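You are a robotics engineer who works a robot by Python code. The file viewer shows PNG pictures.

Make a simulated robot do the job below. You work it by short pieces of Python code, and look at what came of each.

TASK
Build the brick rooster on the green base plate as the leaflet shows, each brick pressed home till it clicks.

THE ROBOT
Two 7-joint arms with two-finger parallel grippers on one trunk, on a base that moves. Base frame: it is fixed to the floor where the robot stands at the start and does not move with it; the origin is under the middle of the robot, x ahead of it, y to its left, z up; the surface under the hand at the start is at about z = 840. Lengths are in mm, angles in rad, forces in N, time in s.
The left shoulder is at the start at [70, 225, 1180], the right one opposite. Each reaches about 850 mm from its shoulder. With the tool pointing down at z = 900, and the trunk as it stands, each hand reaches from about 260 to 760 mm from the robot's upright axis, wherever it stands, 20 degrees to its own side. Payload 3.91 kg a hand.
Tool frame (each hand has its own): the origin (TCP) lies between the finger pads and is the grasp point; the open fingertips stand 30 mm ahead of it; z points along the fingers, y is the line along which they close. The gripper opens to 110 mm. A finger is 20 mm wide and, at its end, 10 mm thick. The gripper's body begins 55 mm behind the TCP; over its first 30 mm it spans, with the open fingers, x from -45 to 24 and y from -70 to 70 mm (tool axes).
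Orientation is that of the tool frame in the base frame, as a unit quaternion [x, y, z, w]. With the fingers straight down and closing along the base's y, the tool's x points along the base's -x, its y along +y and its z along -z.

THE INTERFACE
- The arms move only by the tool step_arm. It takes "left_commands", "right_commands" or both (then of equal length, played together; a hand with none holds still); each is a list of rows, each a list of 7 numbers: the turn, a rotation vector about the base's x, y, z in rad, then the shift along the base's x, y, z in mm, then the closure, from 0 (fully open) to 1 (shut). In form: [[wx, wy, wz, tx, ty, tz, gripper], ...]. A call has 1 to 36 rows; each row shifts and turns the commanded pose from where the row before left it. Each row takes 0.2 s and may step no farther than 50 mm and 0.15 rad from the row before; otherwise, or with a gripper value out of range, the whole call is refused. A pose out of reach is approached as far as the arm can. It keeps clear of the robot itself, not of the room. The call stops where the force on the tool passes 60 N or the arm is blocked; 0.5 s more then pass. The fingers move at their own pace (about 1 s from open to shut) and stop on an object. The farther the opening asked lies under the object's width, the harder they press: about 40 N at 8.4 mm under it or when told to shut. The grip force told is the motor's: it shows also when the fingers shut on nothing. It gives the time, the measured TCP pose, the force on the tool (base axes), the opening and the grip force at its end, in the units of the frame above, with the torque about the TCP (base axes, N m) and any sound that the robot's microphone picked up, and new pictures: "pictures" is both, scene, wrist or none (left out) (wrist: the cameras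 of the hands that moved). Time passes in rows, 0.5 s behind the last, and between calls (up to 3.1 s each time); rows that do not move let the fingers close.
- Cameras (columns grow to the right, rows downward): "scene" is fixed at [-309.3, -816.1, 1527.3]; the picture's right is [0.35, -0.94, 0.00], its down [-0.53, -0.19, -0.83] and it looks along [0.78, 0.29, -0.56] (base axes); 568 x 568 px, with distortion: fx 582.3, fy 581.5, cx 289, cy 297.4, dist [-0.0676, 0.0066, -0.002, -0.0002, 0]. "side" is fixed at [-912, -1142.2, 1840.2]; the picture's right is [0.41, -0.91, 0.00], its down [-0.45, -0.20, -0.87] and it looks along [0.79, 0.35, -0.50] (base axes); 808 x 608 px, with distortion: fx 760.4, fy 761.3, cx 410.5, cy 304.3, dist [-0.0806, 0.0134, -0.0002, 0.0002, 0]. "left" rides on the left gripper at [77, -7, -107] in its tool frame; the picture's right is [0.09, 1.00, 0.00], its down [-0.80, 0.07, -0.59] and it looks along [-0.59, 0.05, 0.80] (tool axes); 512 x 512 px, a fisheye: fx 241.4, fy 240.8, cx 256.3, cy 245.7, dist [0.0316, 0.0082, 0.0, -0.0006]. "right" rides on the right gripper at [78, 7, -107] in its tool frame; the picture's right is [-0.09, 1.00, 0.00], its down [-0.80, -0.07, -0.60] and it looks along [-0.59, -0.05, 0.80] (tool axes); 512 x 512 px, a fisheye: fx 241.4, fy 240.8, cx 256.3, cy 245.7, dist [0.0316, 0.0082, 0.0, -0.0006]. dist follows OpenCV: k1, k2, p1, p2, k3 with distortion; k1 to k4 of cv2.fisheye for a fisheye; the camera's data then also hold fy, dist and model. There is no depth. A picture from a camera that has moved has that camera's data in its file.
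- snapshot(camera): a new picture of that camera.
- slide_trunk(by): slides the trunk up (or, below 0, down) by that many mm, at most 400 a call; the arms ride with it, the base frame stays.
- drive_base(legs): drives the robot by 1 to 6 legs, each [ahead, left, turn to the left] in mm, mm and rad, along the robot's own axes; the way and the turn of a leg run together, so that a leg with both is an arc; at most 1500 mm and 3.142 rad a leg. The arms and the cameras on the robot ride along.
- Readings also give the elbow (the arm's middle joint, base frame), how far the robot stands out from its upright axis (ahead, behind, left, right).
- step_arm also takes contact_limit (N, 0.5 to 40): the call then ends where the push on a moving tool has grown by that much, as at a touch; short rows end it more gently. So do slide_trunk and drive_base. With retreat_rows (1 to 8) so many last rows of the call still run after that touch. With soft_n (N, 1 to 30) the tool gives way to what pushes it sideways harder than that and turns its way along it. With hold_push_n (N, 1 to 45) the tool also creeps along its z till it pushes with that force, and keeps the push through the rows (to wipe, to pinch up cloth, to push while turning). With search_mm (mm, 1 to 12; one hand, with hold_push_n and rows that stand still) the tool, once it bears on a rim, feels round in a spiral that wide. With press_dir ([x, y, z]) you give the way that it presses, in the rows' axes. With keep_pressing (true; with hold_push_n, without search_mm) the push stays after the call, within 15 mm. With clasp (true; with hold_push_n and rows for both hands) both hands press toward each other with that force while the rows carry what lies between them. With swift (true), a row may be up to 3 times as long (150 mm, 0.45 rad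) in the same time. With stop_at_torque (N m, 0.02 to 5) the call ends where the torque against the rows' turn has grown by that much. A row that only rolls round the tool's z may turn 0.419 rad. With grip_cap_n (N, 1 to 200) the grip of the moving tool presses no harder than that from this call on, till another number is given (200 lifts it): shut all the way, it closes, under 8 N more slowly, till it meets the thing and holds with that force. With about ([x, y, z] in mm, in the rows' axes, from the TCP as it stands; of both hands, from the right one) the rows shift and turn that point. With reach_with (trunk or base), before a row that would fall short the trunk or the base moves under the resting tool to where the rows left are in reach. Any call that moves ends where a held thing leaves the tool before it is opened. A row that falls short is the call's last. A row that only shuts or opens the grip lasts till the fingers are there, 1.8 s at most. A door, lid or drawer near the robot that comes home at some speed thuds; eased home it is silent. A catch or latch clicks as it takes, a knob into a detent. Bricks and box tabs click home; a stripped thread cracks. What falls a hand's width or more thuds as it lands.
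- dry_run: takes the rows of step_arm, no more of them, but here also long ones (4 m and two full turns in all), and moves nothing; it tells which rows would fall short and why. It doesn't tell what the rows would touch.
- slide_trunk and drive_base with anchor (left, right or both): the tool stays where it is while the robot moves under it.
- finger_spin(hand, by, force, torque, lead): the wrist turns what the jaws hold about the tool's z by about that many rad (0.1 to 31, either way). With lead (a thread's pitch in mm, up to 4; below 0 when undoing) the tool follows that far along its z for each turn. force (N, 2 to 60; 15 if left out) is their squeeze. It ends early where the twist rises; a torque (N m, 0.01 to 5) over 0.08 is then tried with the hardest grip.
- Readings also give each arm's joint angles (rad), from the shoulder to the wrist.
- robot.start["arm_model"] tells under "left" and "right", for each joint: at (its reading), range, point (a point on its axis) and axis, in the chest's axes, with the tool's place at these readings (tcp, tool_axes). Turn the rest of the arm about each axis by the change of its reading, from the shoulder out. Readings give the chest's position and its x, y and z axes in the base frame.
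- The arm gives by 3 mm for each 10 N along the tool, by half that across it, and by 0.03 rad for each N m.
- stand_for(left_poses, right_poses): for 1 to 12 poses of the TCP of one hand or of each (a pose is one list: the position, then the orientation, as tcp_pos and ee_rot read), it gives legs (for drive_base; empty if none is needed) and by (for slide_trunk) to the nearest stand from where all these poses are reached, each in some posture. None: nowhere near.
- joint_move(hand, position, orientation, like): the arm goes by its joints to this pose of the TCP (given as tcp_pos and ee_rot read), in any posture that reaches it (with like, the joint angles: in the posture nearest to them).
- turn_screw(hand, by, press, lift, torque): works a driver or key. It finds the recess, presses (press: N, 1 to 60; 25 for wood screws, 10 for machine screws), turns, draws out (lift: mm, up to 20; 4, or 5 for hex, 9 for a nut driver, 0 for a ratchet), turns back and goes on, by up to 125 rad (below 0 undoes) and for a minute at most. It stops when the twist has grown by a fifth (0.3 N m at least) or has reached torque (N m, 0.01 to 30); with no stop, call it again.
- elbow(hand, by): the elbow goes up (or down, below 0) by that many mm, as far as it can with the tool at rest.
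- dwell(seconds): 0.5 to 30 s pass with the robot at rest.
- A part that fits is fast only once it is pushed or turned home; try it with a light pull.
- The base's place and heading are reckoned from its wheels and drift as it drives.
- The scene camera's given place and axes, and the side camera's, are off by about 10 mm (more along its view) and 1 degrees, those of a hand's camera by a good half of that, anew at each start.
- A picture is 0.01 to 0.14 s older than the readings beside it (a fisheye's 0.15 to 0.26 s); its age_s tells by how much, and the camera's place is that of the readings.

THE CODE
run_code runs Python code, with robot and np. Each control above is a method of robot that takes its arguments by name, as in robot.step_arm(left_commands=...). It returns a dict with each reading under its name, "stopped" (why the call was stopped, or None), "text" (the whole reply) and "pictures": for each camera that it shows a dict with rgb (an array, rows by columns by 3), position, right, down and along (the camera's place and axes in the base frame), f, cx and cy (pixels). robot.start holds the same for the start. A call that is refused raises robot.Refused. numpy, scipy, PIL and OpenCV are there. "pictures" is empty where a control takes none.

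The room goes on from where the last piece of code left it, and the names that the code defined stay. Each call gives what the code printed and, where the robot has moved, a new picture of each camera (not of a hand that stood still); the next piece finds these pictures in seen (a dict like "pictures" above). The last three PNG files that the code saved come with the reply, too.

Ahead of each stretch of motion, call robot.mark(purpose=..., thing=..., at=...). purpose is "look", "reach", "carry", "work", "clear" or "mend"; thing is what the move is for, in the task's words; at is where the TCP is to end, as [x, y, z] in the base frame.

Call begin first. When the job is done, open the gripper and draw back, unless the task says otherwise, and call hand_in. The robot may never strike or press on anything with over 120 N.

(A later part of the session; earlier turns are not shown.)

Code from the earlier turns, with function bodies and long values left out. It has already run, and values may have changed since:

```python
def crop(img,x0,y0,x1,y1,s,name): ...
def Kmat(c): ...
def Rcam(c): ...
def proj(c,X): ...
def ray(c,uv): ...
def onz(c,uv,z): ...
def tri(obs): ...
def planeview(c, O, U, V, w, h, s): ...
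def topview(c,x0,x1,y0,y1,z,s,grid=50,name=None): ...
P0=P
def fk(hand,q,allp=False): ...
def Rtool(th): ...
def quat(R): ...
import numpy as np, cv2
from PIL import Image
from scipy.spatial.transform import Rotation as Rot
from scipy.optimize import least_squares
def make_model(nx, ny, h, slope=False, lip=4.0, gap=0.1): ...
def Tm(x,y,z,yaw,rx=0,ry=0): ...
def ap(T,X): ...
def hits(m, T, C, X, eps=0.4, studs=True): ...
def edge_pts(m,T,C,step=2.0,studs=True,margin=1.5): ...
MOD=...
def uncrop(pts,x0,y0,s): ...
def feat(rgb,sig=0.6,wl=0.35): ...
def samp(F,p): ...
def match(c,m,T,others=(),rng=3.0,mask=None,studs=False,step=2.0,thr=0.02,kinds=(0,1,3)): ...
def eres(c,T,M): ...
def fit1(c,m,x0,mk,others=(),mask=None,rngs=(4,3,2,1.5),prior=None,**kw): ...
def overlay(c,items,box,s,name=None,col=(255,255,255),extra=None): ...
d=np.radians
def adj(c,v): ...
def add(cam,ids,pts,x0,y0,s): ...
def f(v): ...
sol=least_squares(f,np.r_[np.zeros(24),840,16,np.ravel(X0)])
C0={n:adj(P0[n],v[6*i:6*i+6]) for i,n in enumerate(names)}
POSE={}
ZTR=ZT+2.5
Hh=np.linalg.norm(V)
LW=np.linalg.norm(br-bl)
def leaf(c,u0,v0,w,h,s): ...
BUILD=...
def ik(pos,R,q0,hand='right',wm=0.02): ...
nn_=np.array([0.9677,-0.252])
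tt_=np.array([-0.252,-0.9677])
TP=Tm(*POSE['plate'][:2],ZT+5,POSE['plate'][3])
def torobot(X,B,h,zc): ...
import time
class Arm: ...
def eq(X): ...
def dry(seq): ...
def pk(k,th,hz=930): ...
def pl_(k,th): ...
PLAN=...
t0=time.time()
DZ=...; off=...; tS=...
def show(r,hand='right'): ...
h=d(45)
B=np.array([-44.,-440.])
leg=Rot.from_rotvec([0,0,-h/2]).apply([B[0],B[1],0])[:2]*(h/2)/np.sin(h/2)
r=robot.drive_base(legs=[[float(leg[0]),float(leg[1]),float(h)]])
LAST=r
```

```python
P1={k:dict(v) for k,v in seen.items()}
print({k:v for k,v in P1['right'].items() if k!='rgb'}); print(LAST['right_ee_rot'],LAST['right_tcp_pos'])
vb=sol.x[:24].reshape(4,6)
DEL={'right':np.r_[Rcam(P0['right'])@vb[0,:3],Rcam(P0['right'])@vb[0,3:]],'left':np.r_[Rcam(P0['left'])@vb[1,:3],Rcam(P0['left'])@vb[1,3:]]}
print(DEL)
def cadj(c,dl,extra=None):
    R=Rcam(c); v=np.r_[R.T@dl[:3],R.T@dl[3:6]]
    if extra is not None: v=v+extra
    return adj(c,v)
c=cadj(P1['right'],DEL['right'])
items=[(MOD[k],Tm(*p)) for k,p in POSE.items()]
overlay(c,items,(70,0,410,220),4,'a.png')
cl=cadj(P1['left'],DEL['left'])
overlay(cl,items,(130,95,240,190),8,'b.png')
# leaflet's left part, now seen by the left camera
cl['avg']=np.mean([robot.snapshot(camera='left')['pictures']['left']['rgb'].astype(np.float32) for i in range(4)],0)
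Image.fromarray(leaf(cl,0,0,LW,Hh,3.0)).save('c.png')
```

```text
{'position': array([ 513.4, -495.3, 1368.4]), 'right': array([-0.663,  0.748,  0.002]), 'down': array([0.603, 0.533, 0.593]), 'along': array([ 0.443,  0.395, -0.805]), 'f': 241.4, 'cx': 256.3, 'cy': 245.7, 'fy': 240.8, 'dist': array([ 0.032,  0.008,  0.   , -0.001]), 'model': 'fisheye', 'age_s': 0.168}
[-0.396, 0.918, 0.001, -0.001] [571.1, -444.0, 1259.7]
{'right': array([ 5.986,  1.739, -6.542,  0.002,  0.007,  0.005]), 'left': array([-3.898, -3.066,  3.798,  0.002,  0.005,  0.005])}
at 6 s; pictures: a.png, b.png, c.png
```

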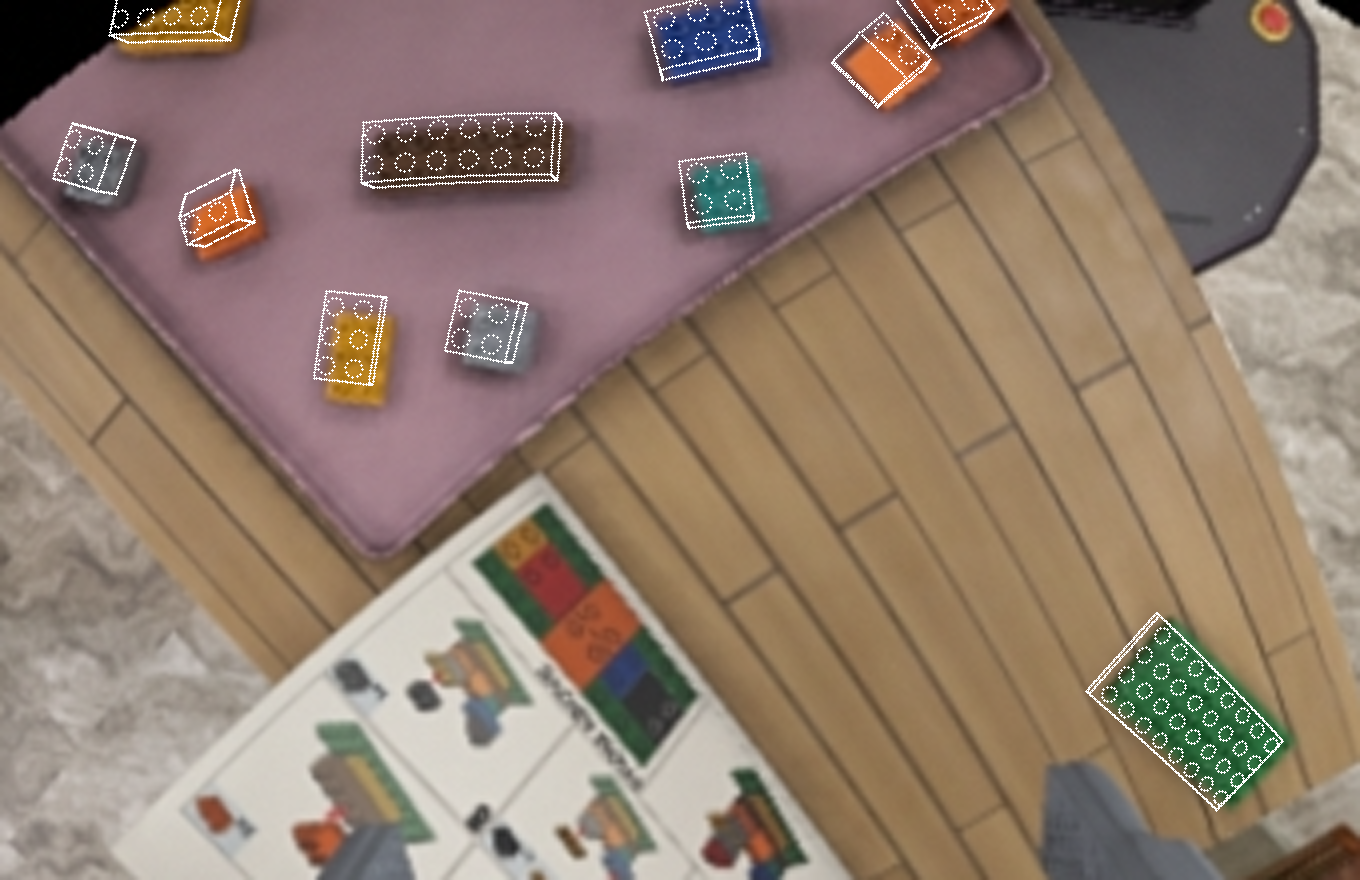

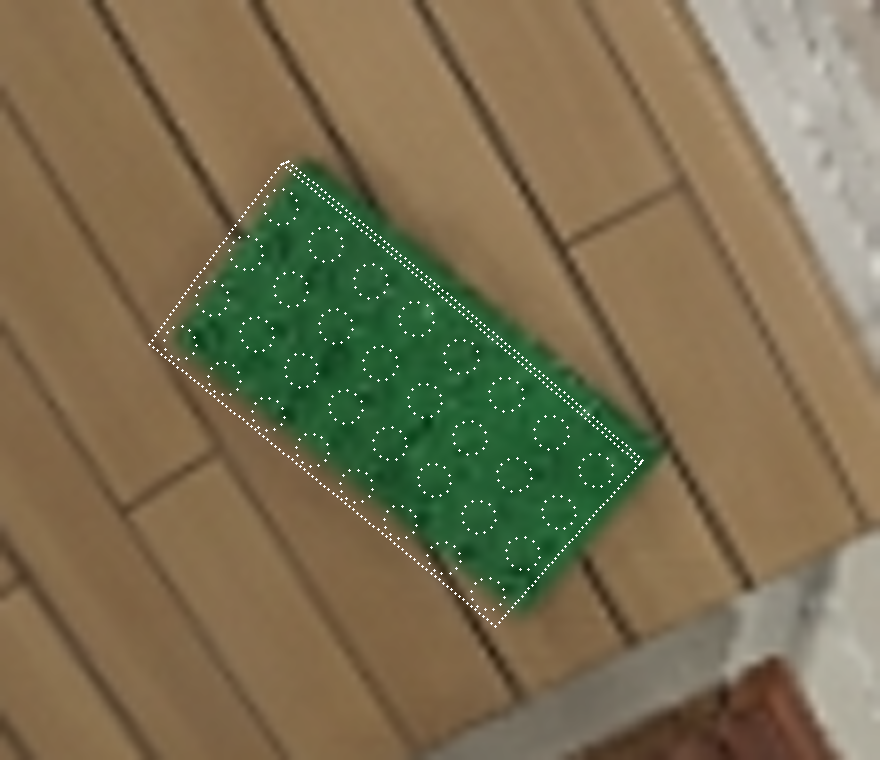

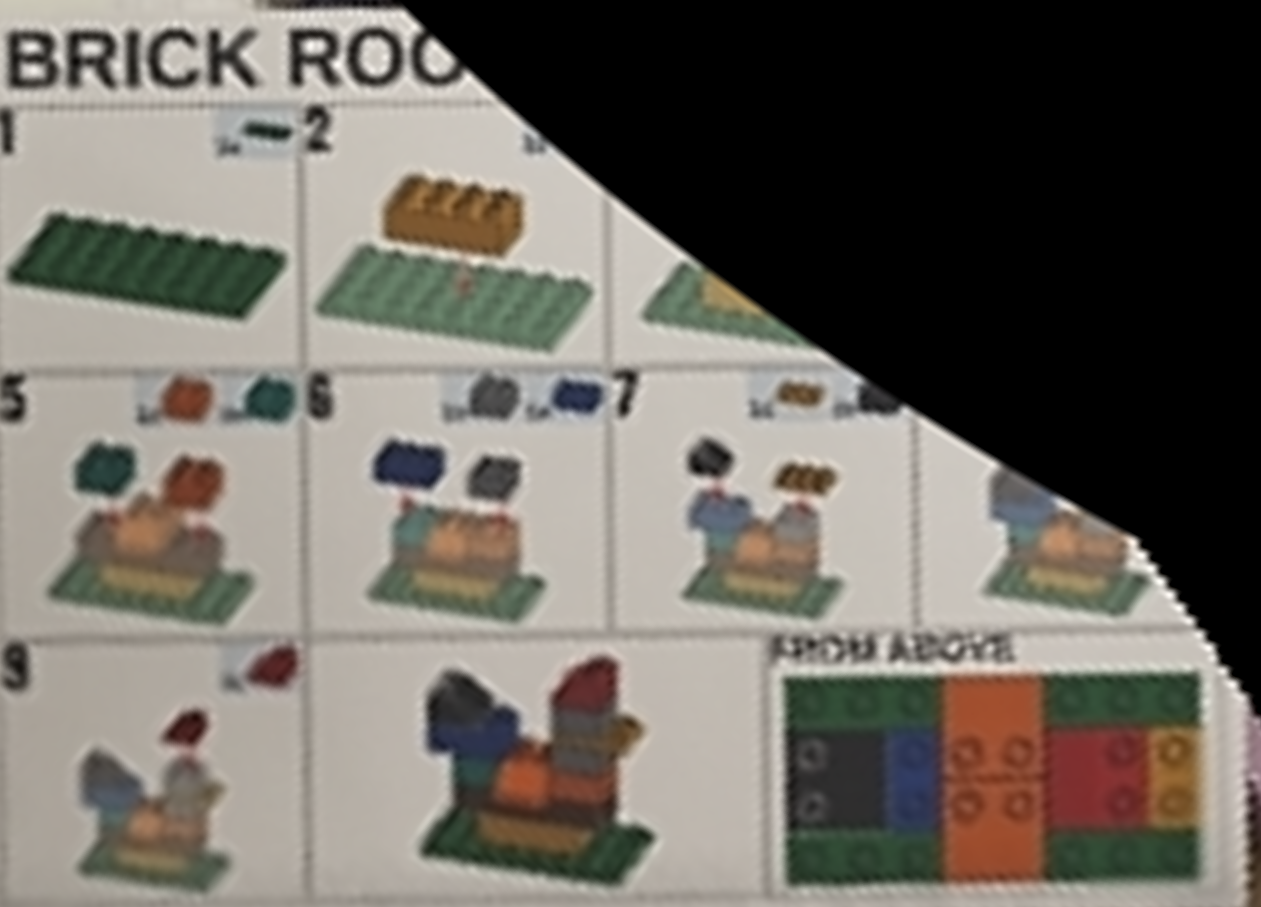

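```python
def toolR(r,hand='right'): return Rot.from_quat(r[hand+'_ee_rot']).as_matrix()
def yaw_of(R): return np.arctan2(-R[0,1],R[1,1])   # tool y = (-sin,cos)
def spline(pts,rad=40,n=400):
    # polyline with rounded corners
    pts=[np.array(p,float) for p in pts]; out=[pts[0]]
    for i in range(1,len(pts)-1):
        a,b,c_=pts[i-1],pts[i],pts[i+1]; rr=rad[i-1] if hasattr(rad,'__len__') else rad
        l1=min(rr,np.linalg.norm(a-b)*(0.5 if i>1 else 1)); l2=min(rr,np.linalg.norm(c_-b)*(0.5 if i<len(pts)-2 else 1))
        p=b+(a-b)/np.linalg.norm(a-b)*l1; q=b+(c_-b)/np.linalg.norm(c_-b)*l2
        for t in np.linspace(0,1,20): out.append((1-t)**2*p+2*t*(1-t)*b+t*t*q)
    out.append(pts[-1]); out=np.array(out)
    s=np.r_[0,np.cumsum(np.linalg.norm(np.diff(out,axis=0),axis=1)+1e-9)]
    return out,s
def profile(n,ramp=3):
    w=np.ones(n)
    for i in range(n): w[i]=min(1,(i+0.7)/(ramp+0.7),(n-i-0.3)/(ramp+0.7))
    return np.r_[0,np.cumsum(w)]/w.sum()
def mkrows(p0,R0,pts,R1,dth,g0,g1,rad=40,vmax=45,wmax=0.14,turn=(0,1),gr=(0,1),n=None,ramp=3):
    # dth: signed turn about z (rad) to pass through; what is left to R1 is blended in
    path,s=spline([p0]+list(pts),rad); L=s[-1]
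    Rz=Rot.from_rotvec([0,0,dth]); rest=Rot.from_matrix(R1)*(Rz*Rot.from_matrix(R0)).inv()
    for N in ([n] if n else range(1,73)):
        u=profile(N,min(ramp,N//2)); Pp=np.stack([np.interp(u*L,s,path[:,i]) for i in range(3)],1)
        k=np.clip((u-turn[0])/(turn[1]-turn[0]),0,1)
        Rs=[Rot.from_rotvec(rest.as_rotvec()*a)*Rot.from_rotvec([0,0,dth*a]) for a in k]
        W=np.array([(Rs[i+1]*Rs[i].inv()).as_rotvec() for i in range(N)]); D=np.diff(Pp,axis=0)
        if np.linalg.norm(D,axis=1).max()<=vmax and np.linalg.norm(W,axis=1).max()<=wmax: break
    g=g0+(g1-g0)*np.clip((u[1:]-gr[0])/(gr[1]-gr[0]),0,1)
    return np.c_[W,D,g].tolist()
def wrap(a): return (a+np.pi)%(2*np.pi)-np.pi
# take the drift out
ks=['brown','teal','gA','gB','osB','osA','plate']
c=cadj(P1['right'],DEL['right'])
def drift(v): return Tm(v[0]+450,v[1]-500,0,v[2])@Tm(-450,500,0,0)
v=np.array([3,6,0.01])
for rg in (5,4,3,2):
    Ms={k:match(c,MOD[k],drift(v)@Tm(*POSE[k]),(),rg) for k in ks}
    v=least_squares(lambda v:np.concatenate([eres(c,drift(v)@Tm(*POSE[k]),Ms[k]) for k in ks]),v,loss='soft_l1',f_scale=0.4).x
print('drift',v)
POSE0={k:p.copy() for k,p in POSE.items()}
for k in POSE:
    T=drift(v)@Tm(*POSE0[k]); POSE[k]=np.r_[T[:3,3],POSE0[k][3]+v[2]]
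print({k:np.r_[p[:3],np.degrees(p[3])].round(1).tolist() for k,p in POSE.items()})
DRIFT=drift(v)
th=POSE['y24'][3]+np.pi
R0=toolR(LAST); tgt=np.r_[POSE['y24'][:2],935]
rowsR=mkrows(LAST['right_tcp_pos'],R0,[tgt+[0,25,70],tgt],Rtool(th),wrap(th-yaw_of(R0)),0,0.48,rad=80)
RL=toolR(LAST,'left')
rowsL=mkrows(LAST['left_tcp_pos'],RL,[[200,-20,1030]],RL,0,0,0,n=len(rowsR))
print(len(rowsR),robot.dry_run(right_commands=rowsR,left_commands=rowsL)['text'])
overlay(c,[(MOD[k],Tm(*p)) for k,p in POSE.items()],(70,0,410,220),4,'a.png');
```

```text
drift [-1.714  8.097  0.016]
{'y24': [525.7, -854.1, 838.2, -62.9], 'brown': [506.3, -665.6, 838.2, -52.5], 'osA': [338.6, -542.3, 838.2, -2.4], 'osB': [602.9, -762.5, 838.2, -125.0], 'teal': [444.6, -552.0, 838.2, -40.8], 'o22': [292.9, -543.2, 838.2, -12.4], 'b23': [387.7, -612.8, 838.2, -34.6], 'gA': [570.7, -595.0, 838.2, 25.4], 'gB': [616.7, -846.5, 838.2, 13.5], 'yp': [619.5, -653.8, 838.2, 27.8], 'blk': [369.0, -746.7, 838.2, 28.8], 'rs': [438.8, -852.9, 838.2, -139.4], 'r22': [356.0, -689.8, 838.2, -10.4], 'b24': [287.9, -692.0, 838.2, -103.5], 'plate': [455.6, -149.5, 835.7, -82.7]}
16 every row is in reach
at 6 s; pictures: scene, side, a.png
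```

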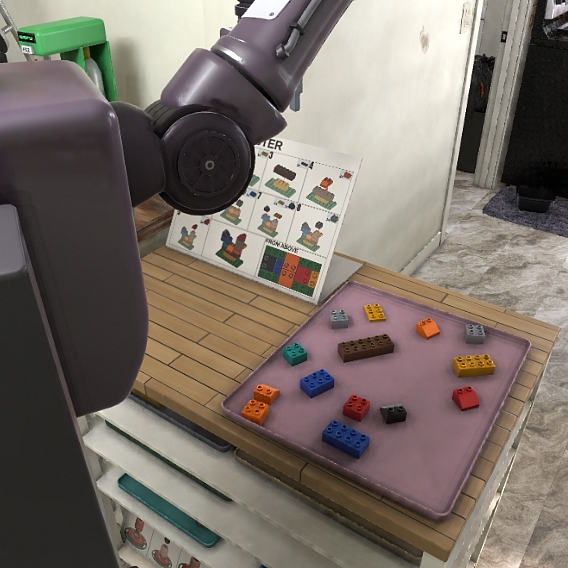

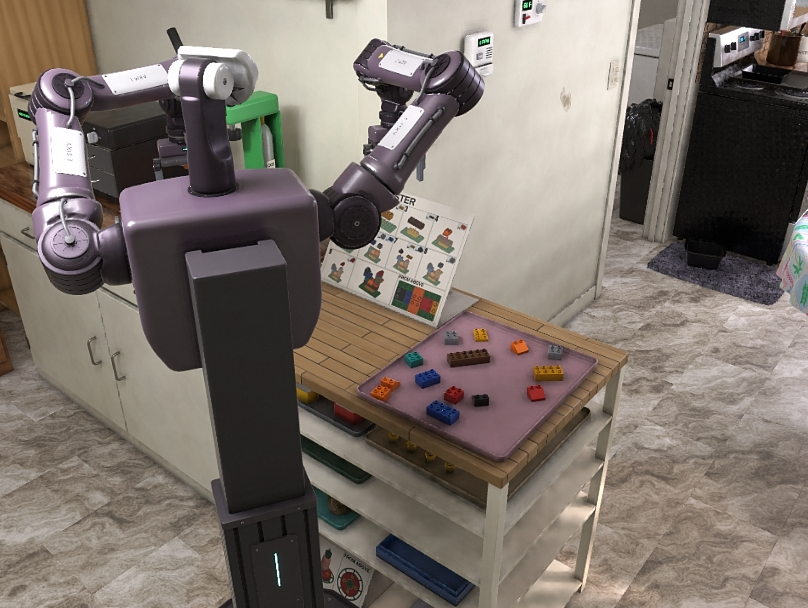

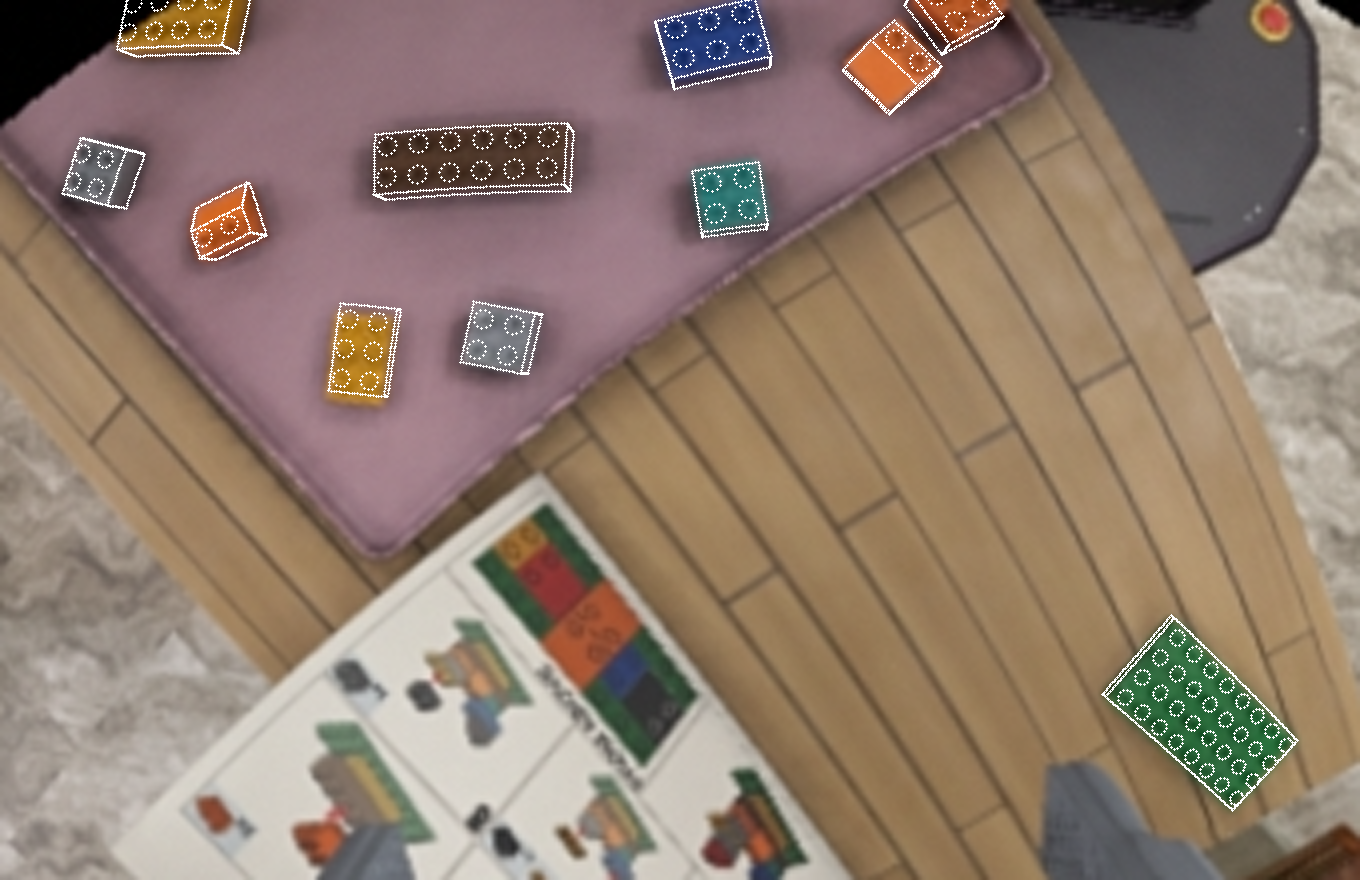

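```python
VIEWS=[]
def keep(r,tag,hand='right'):
    c=dict(robot.snapshot(camera=hand)['pictures'][hand]); c['tag']=tag; c['tcp']=np.array(r[hand+'_tcp_pos']); c['R']=toolR(r,hand); c['gap']=r[hand+'_finger_gap']; c['hand']=hand
    VIEWS.append(c); return c
robot.mark(purpose='reach',thing='yellow 2x4 brick',at=[526,-854,873])
LAST=robot.step_arm(right_commands=rowsR,left_commands=rowsL); print(LAST['text']); print(tgt,quat(Rtool(th)))
c=keep(LAST,'hover y24')
overlay(cadj(c,DEL['right']),[(MOD[k],Tm(*p)) for k,p in POSE.items()],(60,80,460,300),3.4,'a.png');
```

```text
t: 10.2
left_tcp_pos: [197.8, -19.1, 1030.5]
left_ee_rot: [-0.395, 0.919, 0.0, -0.001]
left_ft_force: [0.2, 0.5, -0.7]
left_ft_torque: [-0.05, -0.01, -0.02]
left_finger_gap: 109.9
left_grasp_force: 0.0
left_joint angles: [1.927, 0.468, -2.121, 1.775, -1.134, 0.234, 2.843]
left_elbow: [-68.6, 34.8, 1405.8]
right_tcp_pos: [523.3, -853.2, 935.9]
right_ee_rot: [0.853, -0.522, 0.002, -0.001]
right_ft_force: [0.6, -0.1, -0.2]
right_ft_torque: [0.01, 0.0, -0.01]
right_finger_gap: 57.0
right_grasp_force: 0.0
right_joint angles: [0.415, 2.025, -1.665, 1.511, -0.365, 0.466, 0.126]
right_elbow: [336.0, -771.7, 1423.0]
left joints allow a turn about the tool's z of: [5.934, -0.175]
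right joints allow a turn about the tool's z of: [3.491, -3.84]
trunk travel left (down, up): [-815.0, 125.0]
robot x, y, heading: [-41.3, -445.3, 0.816]
stands out: [519.0, 265.0, 417.0, 793.0]
chest position: [-40.6, -440.6, 1319.8]
chest axes: [[0.6875, 0.7262, -0.0025], [-0.7262, 0.6875, 0.0019], [0.0031, 0.0005, 1.0]]
[ 525.673 -854.129  935.   ] [0.8531629031138134, -0.5216445732013417, 0.0, 0.0]
at 10 s; pictures: scene, right, left, side, a.png
```

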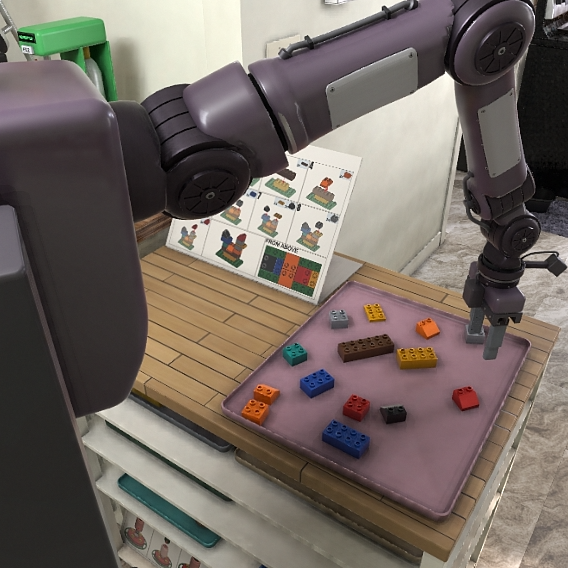

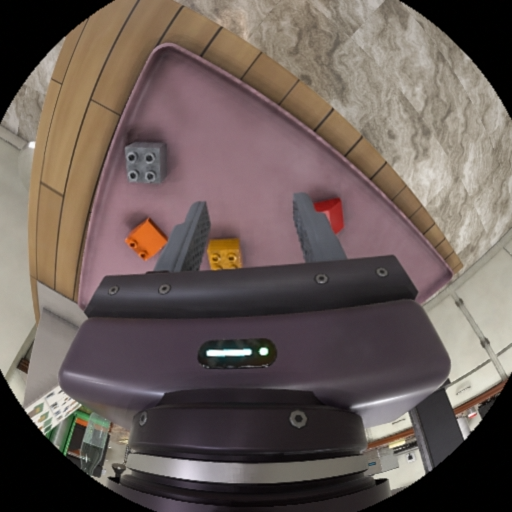

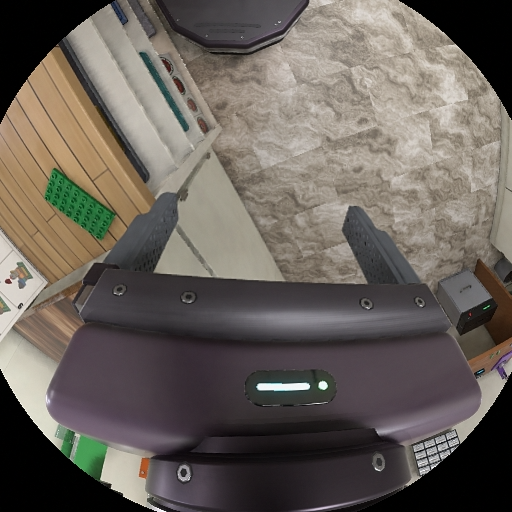

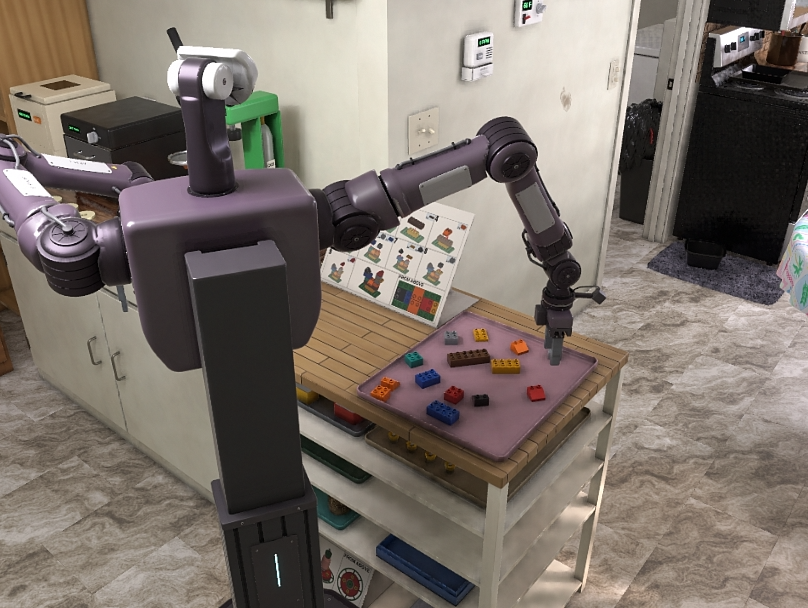

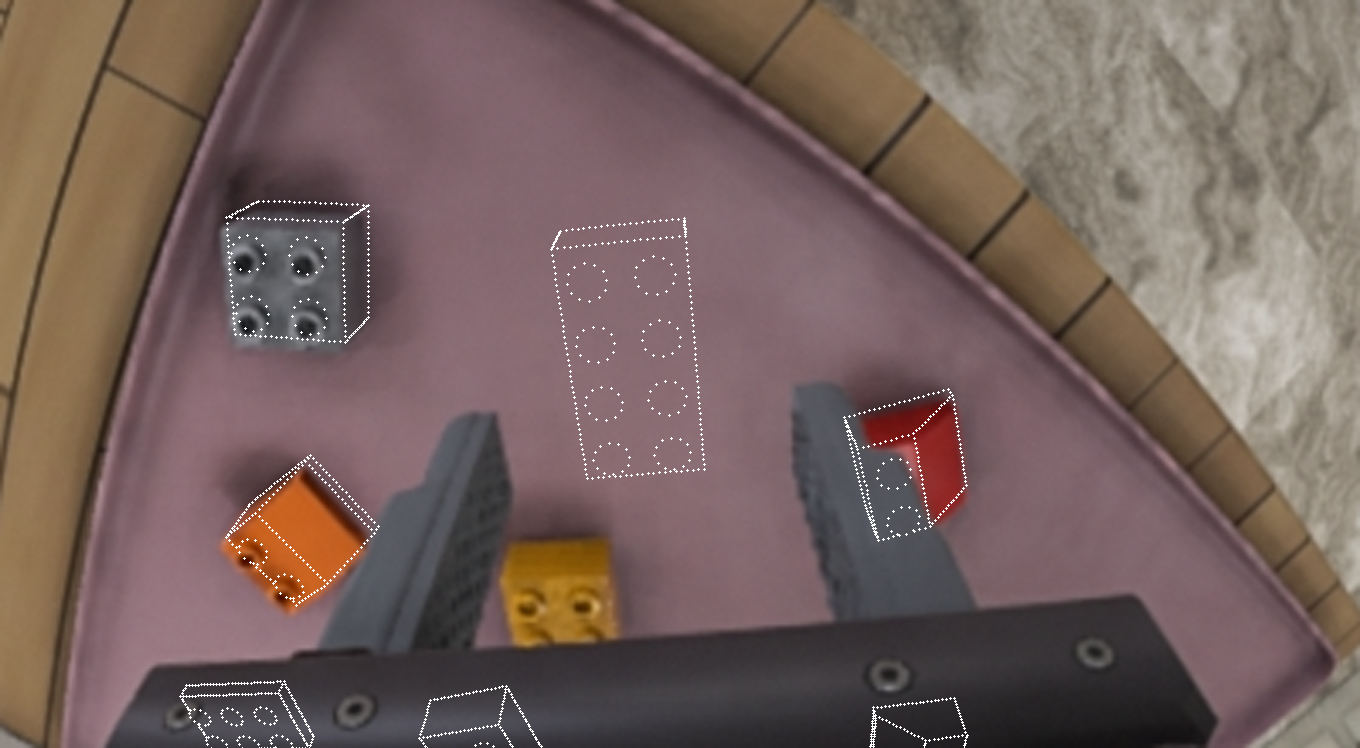

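```python
def scene_now(n=3,cam='scene'):
    c=dict(C0[cam]); c.pop('F',None); c.pop('avg',None)
    c['rgb']=np.mean([robot.snapshot(camera=cam)['pictures'][cam]['rgb'].astype(np.float32) for i in range(n)],0).round().astype(np.uint8)
    c['position']=ap(DRIFT,c['position'])
    for a in ('right','down','along'): c[a]=DRIFT[:3,:3]@c[a]
    return c
cs=scene_now()
X=onz(cs,[(417,353)],ZTR+20)[0]; print(X)
POSE['y24'][:2]=X[:2]
for k in POSE:
    if k in('plate','gB'): continue
    p=POSE[k]; x,r,n=fit1(cs,MOD[k],[p[0],p[1],p[3]],lambda v:Tm(v[0],v[1],ZTR,v[2]))
    print(k,(x[:2]-p[:2]).round(1),np.degrees(x[2]-p[3]).round(1),round(r,2),n)
    if k=='y24': POSE[k]=np.array([x[0],x[1],ZTR,x[2]])
print(POSE['y24'],np.degrees(POSE['y24'][3]))
items=[(MOD[k],Tm(*p)) for k,p in POSE.items()]
overlay(cs,items,(215,290,515,470),4.5,'a.png')
overlay(cadj(c,DEL['right']),items,(110,130,360,290),5,'b.png')
crop(cs['rgb'],225,290,405,440,7,'c.png')
```

```text
[ 512.152 -757.174  858.182]
y24 [-1.6  1.1] -1.4 0.46 136
brown [0. 0.] 0.0 0.25 184
osA [ 0.  -0.2] 0.3 0.37 113
osB [0.1 0. ] -0.2 0.39 97
teal [-0.1 -0.1] -0.6 0.44 94
o22 [-2.9 -0.1] 8.7 0.49 80
b23 [ 0. -0.] 0.3 0.32 111
gA [0.1 0.1] 0.1 0.19 105
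yp [1.5 0.6] 0.6 0.49 94
blk [-0.2  0. ] 0.4 0.33 121
rs [0. 0.] -0.3 0.37 99
r22 [ 0. -0.] -0.5 0.26 96
b24 [-0.2  0.1] -0.7 0.25 144
[ 510.551 -756.073  838.182   -1.122] -64.263926639321
at 10 s; pictures: a.png, b.png, c.png
```

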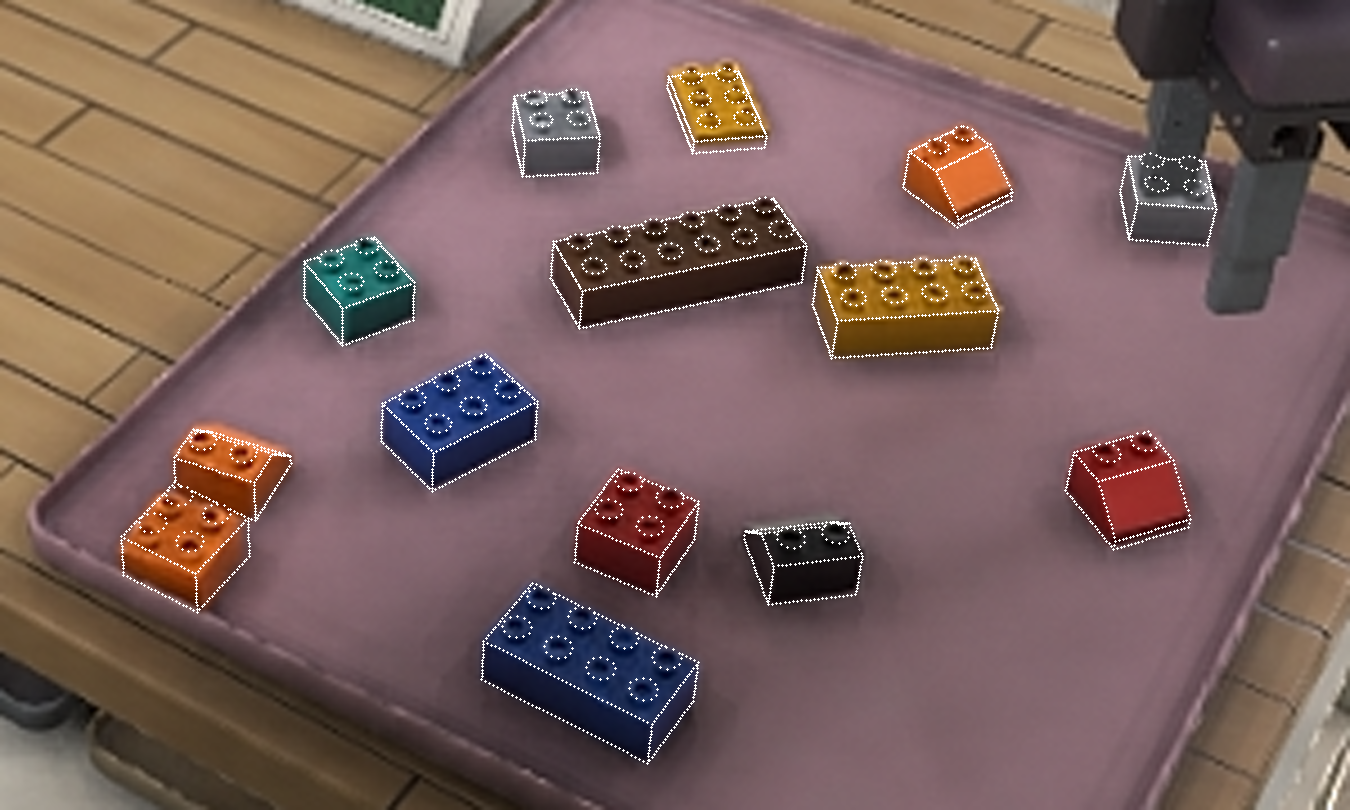

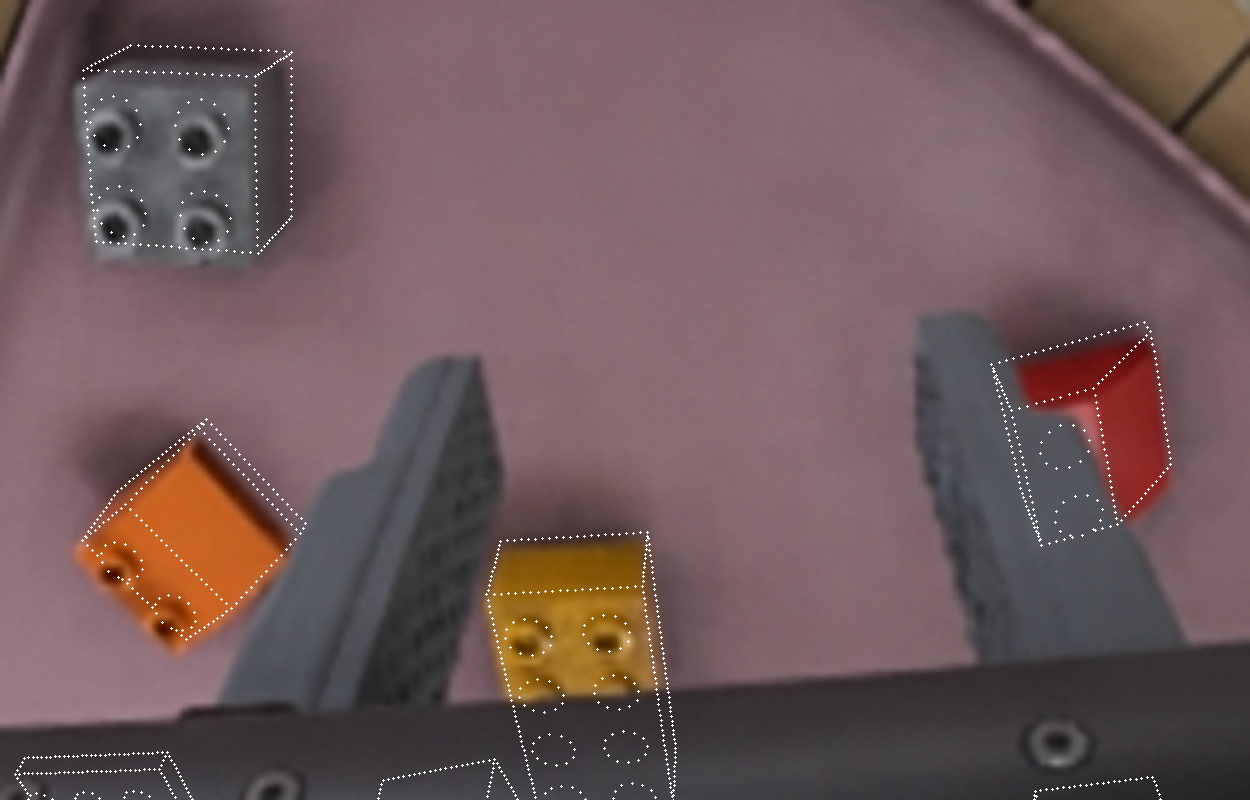

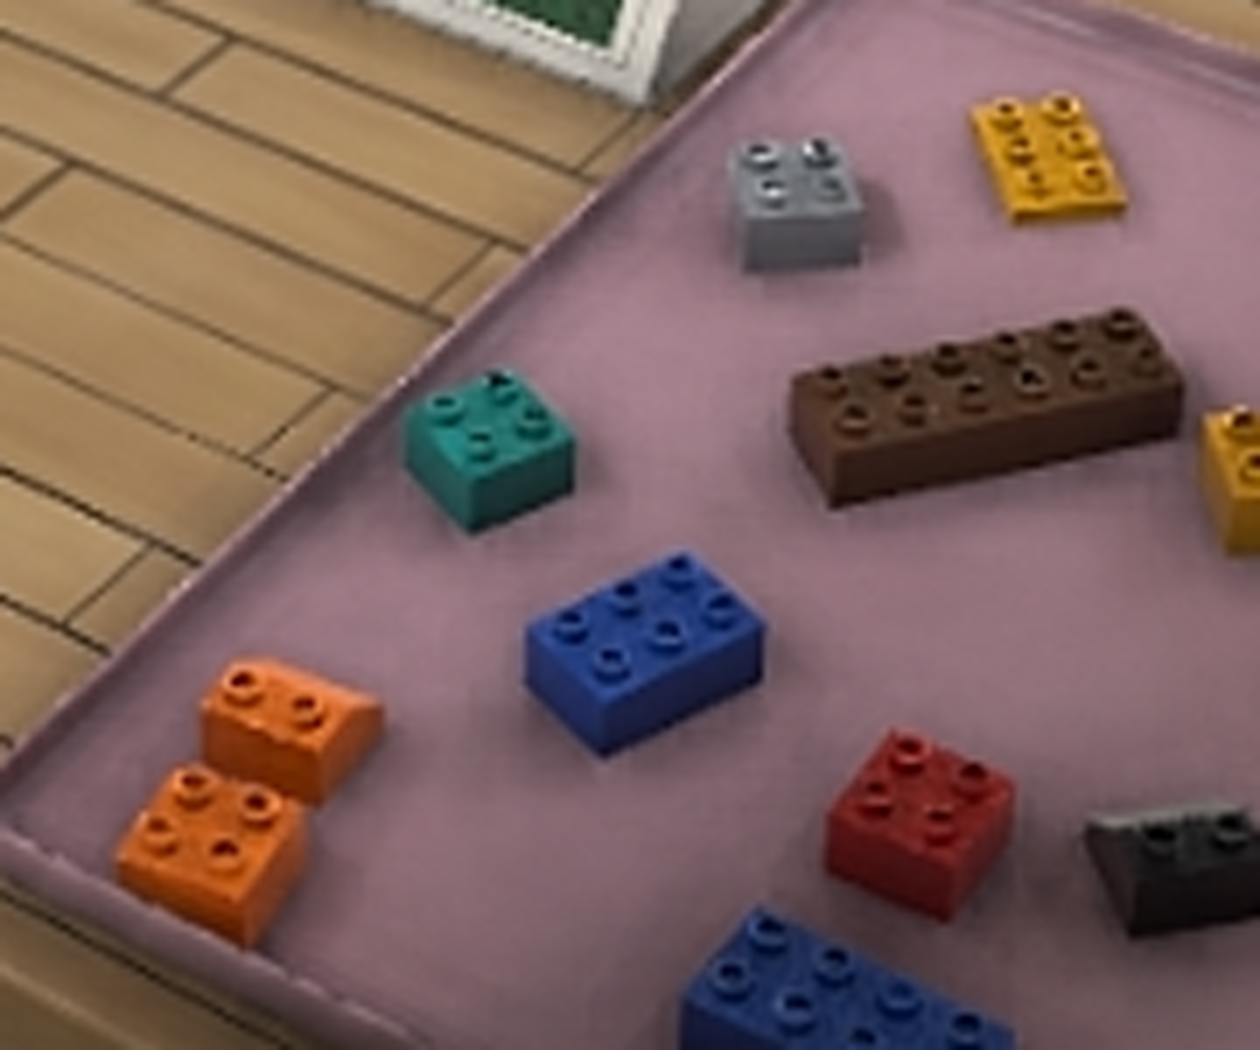

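```python
# nominal mounts from the start readings
def mount(c,pos,R):
    return (np.array(c['position'])-pos)@R, Rcam(c)@R
for cc,pp,RR in [(P0['right'],np.array(robot.start['right_tcp_pos']),toolR(robot.start)),(c,c['tcp'],c['R'])]:
    print(mount(cc,pp,RR))
_al=np.array([-0.5906,-0.0523,0.8052]); _ri=np.array([-0.0882,0.9961,0.]); _al-=_ri*(_al@_ri); _al/=np.linalg.norm(_al)
MR=np.array([_ri,np.cross(_al,_ri),_al]); MP=np.array([77.6,6.9,-107.2]); print(MR)
def toolT(c):
    T=np.eye(4); T[:3,:3]=Rcam(c).T@MR; T[:3,3]=c['tcp']; return T
def boxmodel(x0,x1,y0,y1,z0,z1):
    m=make_model(2,2,z1-z0); a=(x1-x0)/2; b=(y1-y0)/2; hh=z1-z0
    m=make_model((x1-x0)/16,(y1-y0)/16,hh) if False else None
    prof=[(x0,z0),(x1,z0),(x1,z1),(x0,z1)]; planes=[];edges=[]
    for i in range(4):
        p=np.array(prof[i],float); q=np.array(prof[(i+1)%4],float); dd=q-p; nn=np.array([dd[1],0,-dd[0]])/np.linalg.norm(dd); planes.append((nn,nn[0]*p[0]+nn[2]*p[1]))
    planes+= [(np.array([0,1.,0]),y1),(np.array([0,-1.,0]),-y0)]
    for i in range(4):
        p=prof[i]; q=prof[(i+1)%4]
        edges+=[(np.array([p[0],y0,p[1]]),np.array([p[0],y1,p[1]]),i,(i-1)%4),(np.array([p[0],y1,p[1]]),np.array([q[0],y1,q[1]]),i,4),(np.array([p[0],y0,p[1]]),np.array([q[0],y0,q[1]]),i,5)]
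    return dict(planes=planes,edges=edges,studs=np.zeros((0,2)),h=z1)
def fingers(g,m=0):
    return [boxmodel(-10-m,10+m,g/2-m,g/2+10+m,-55,30+m),boxmodel(-10-m,10+m,-g/2-10-m,-g/2+m,-55,30+m)]
c['rgb']=np.mean([robot.snapshot(camera='right')['pictures']['right']['rgb'].astype(np.float32) for i in range(4)],0).round().astype(np.uint8); c.pop('F',None)
overlay(cadj(c,DEL['right']),[(m,toolT(c)) for m in fingers(57)],(140,180,370,290),6,'a.png')
overlay(cadj(c,np.zeros(6)),[(m,toolT(c)) for m in fingers(57)],(140,180,370,290),6,'b.png')
crop(c['rgb'],140,180,370,290,6,'c.png')
```

```text
(array([  78.014,    5.414, -107.034]), array([[-0.088,  0.996,  0.003],
       [-0.8  , -0.069, -0.595],
       [-0.593, -0.055,  0.803]]))
(array([  78.458,    6.543, -107.34 ]), array([[-0.087,  0.996, -0.001],
       [-0.8  , -0.071, -0.596],
       [-0.594, -0.051,  0.803]]))
[[-0.088  0.996  0.   ]
 [-0.802 -0.071 -0.593]
 [-0.591 -0.052  0.805]]
at 10 s; pictures: a.png, b.png, c.png
```

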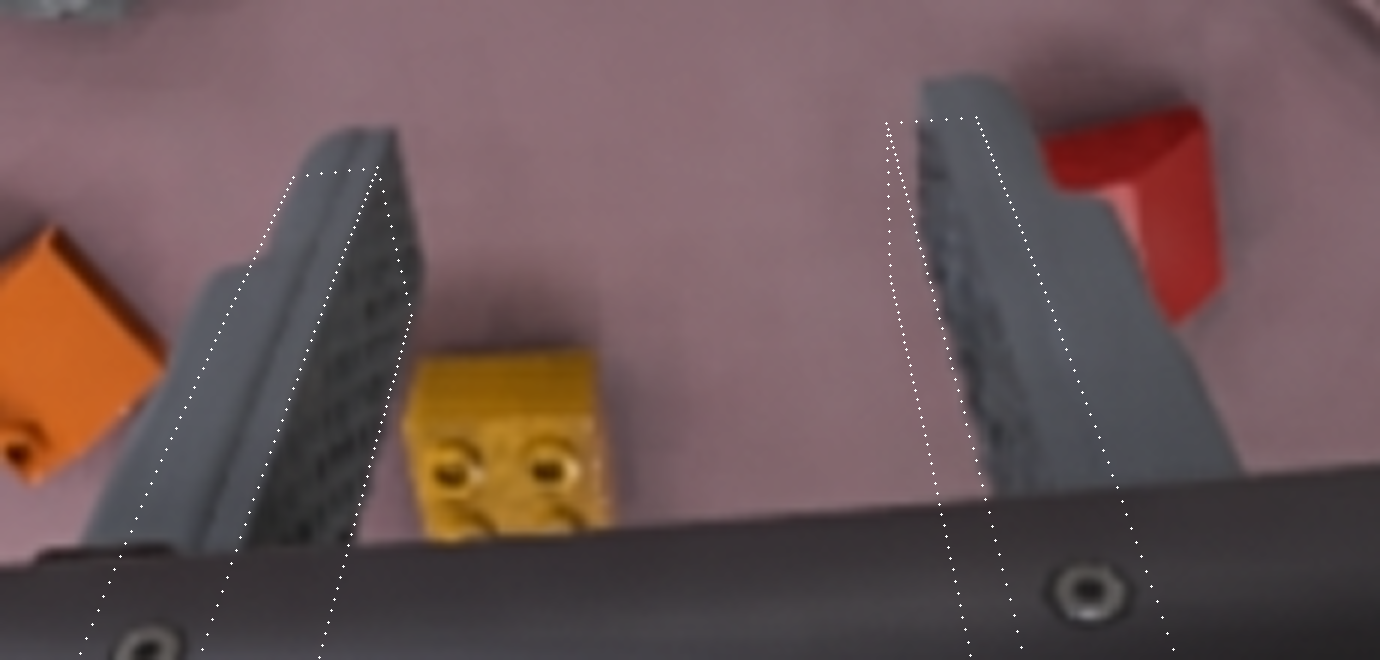

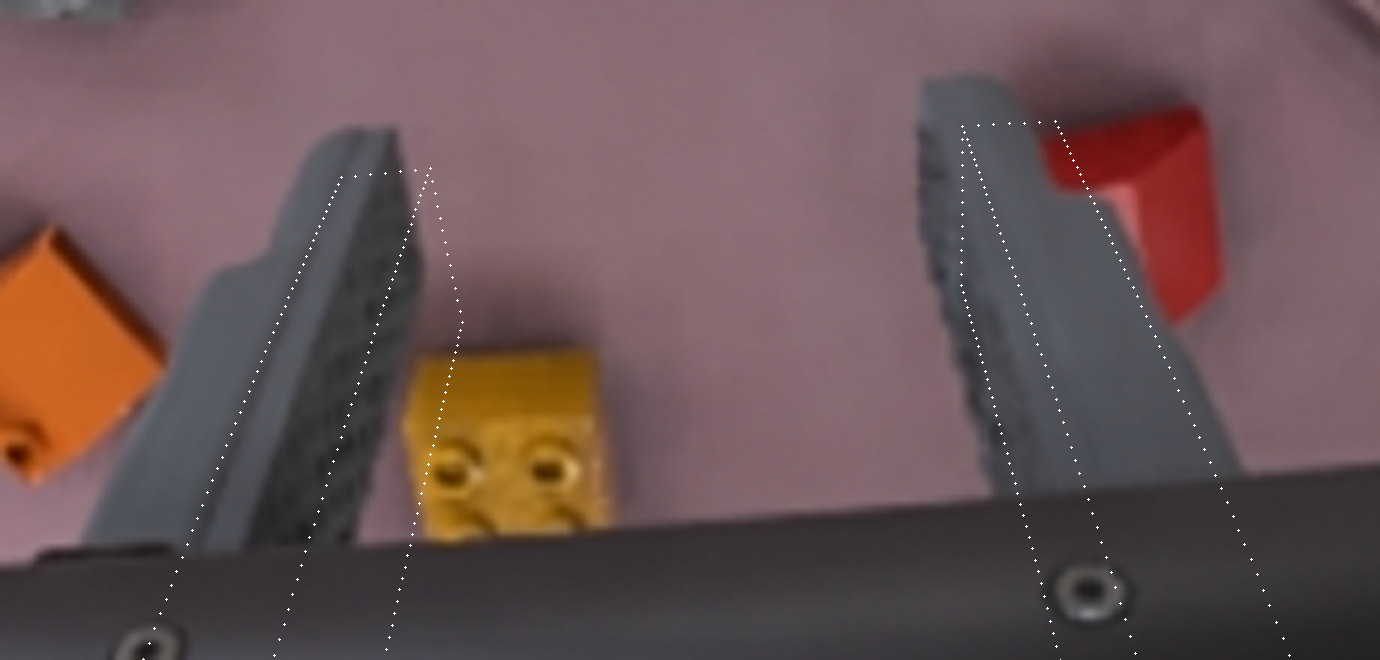

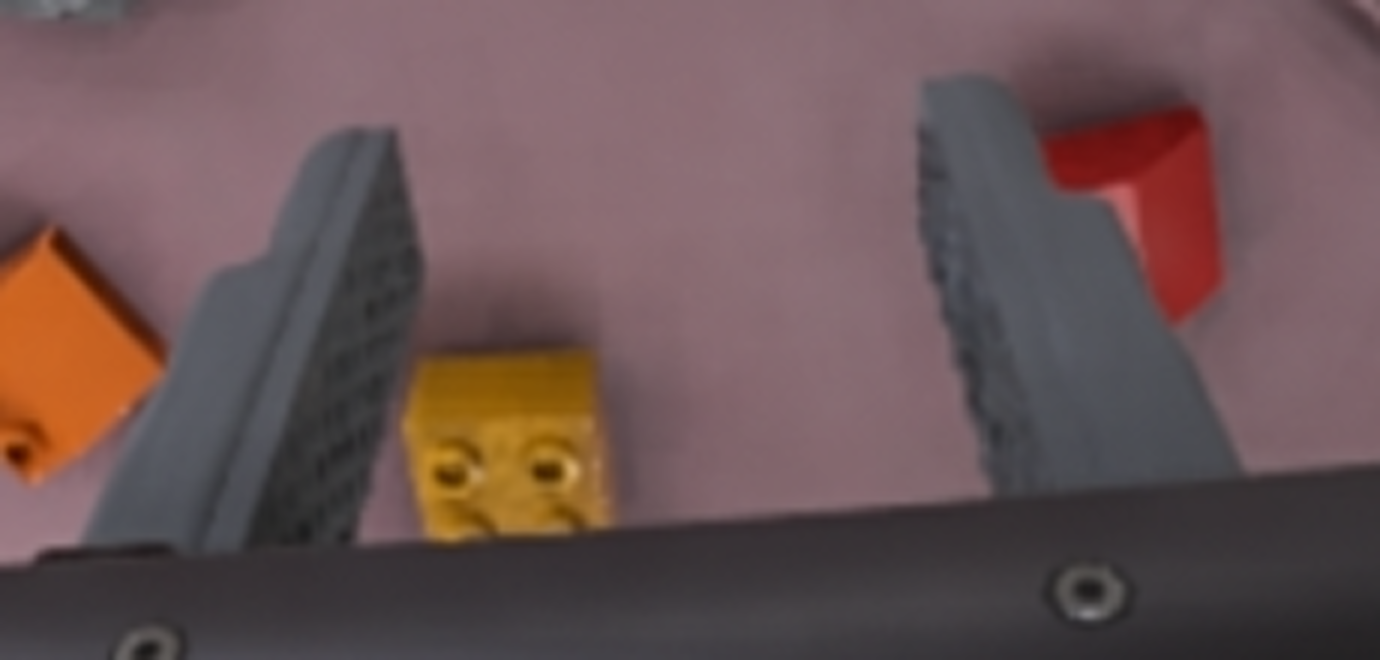

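```python
MP=np.array([78.2,6.5,-107.2])
_al=np.array([-0.5925,-0.0525,0.8038]); _ri=np.array([-0.0882,0.9961,0.]); _al-=_ri*(_al@_ri); _al/=np.linalg.norm(_al); MR=np.array([_ri,np.cross(_al,_ri),_al])
def toolcam(c,dl):
    o={k:c[k] for k in('f','fy','cx','cy','dist','model','rgb')}; o['position']=MP.copy(); o['right'],o['down'],o['along']=MR
    if 'F' in c: o['F']=c['F']
    return cadj(o,dl)
crop(P0['right']['rgb'],100,180,410,290,4.5,'a.png')
fp=[([10,-28.5,30],(396,127)),([-10,-28.5,30],(425,265)),([10,28.5,30],(922,80)),([-10,28.5,30],(920,225))]
def f(v):
    cc=toolcam(c,v)
    return np.r_[np.concatenate([(proj(cc,X)[0]-uncrop([u],140,180,6)[0])/0.5 for X,u in fp]),v[:3]/4,v[3:]/0.007]
s=least_squares(f,np.zeros(6)); print(s.x,s.fun)
dl=s.x
overlay(toolcam(c,dl),[(m,np.eye(4)) for m in fingers(57)],(140,180,370,290),6,'b.png')
overlay(toolcam(P0['right'],dl),[(m,np.eye(4)) for m in fingers(110)],(100,180,410,290),4.5,'c.png');
```

```text
[ 3.838  4.781 -2.677 -0.008  0.004  0.003] [-0.088 -2.708  1.436  2.257 -1.206 -1.907  0.029  2.698  0.959  1.195 -0.669 -1.2    0.564  0.372]
at 10 s; pictures: a.png, b.png, c.png
```

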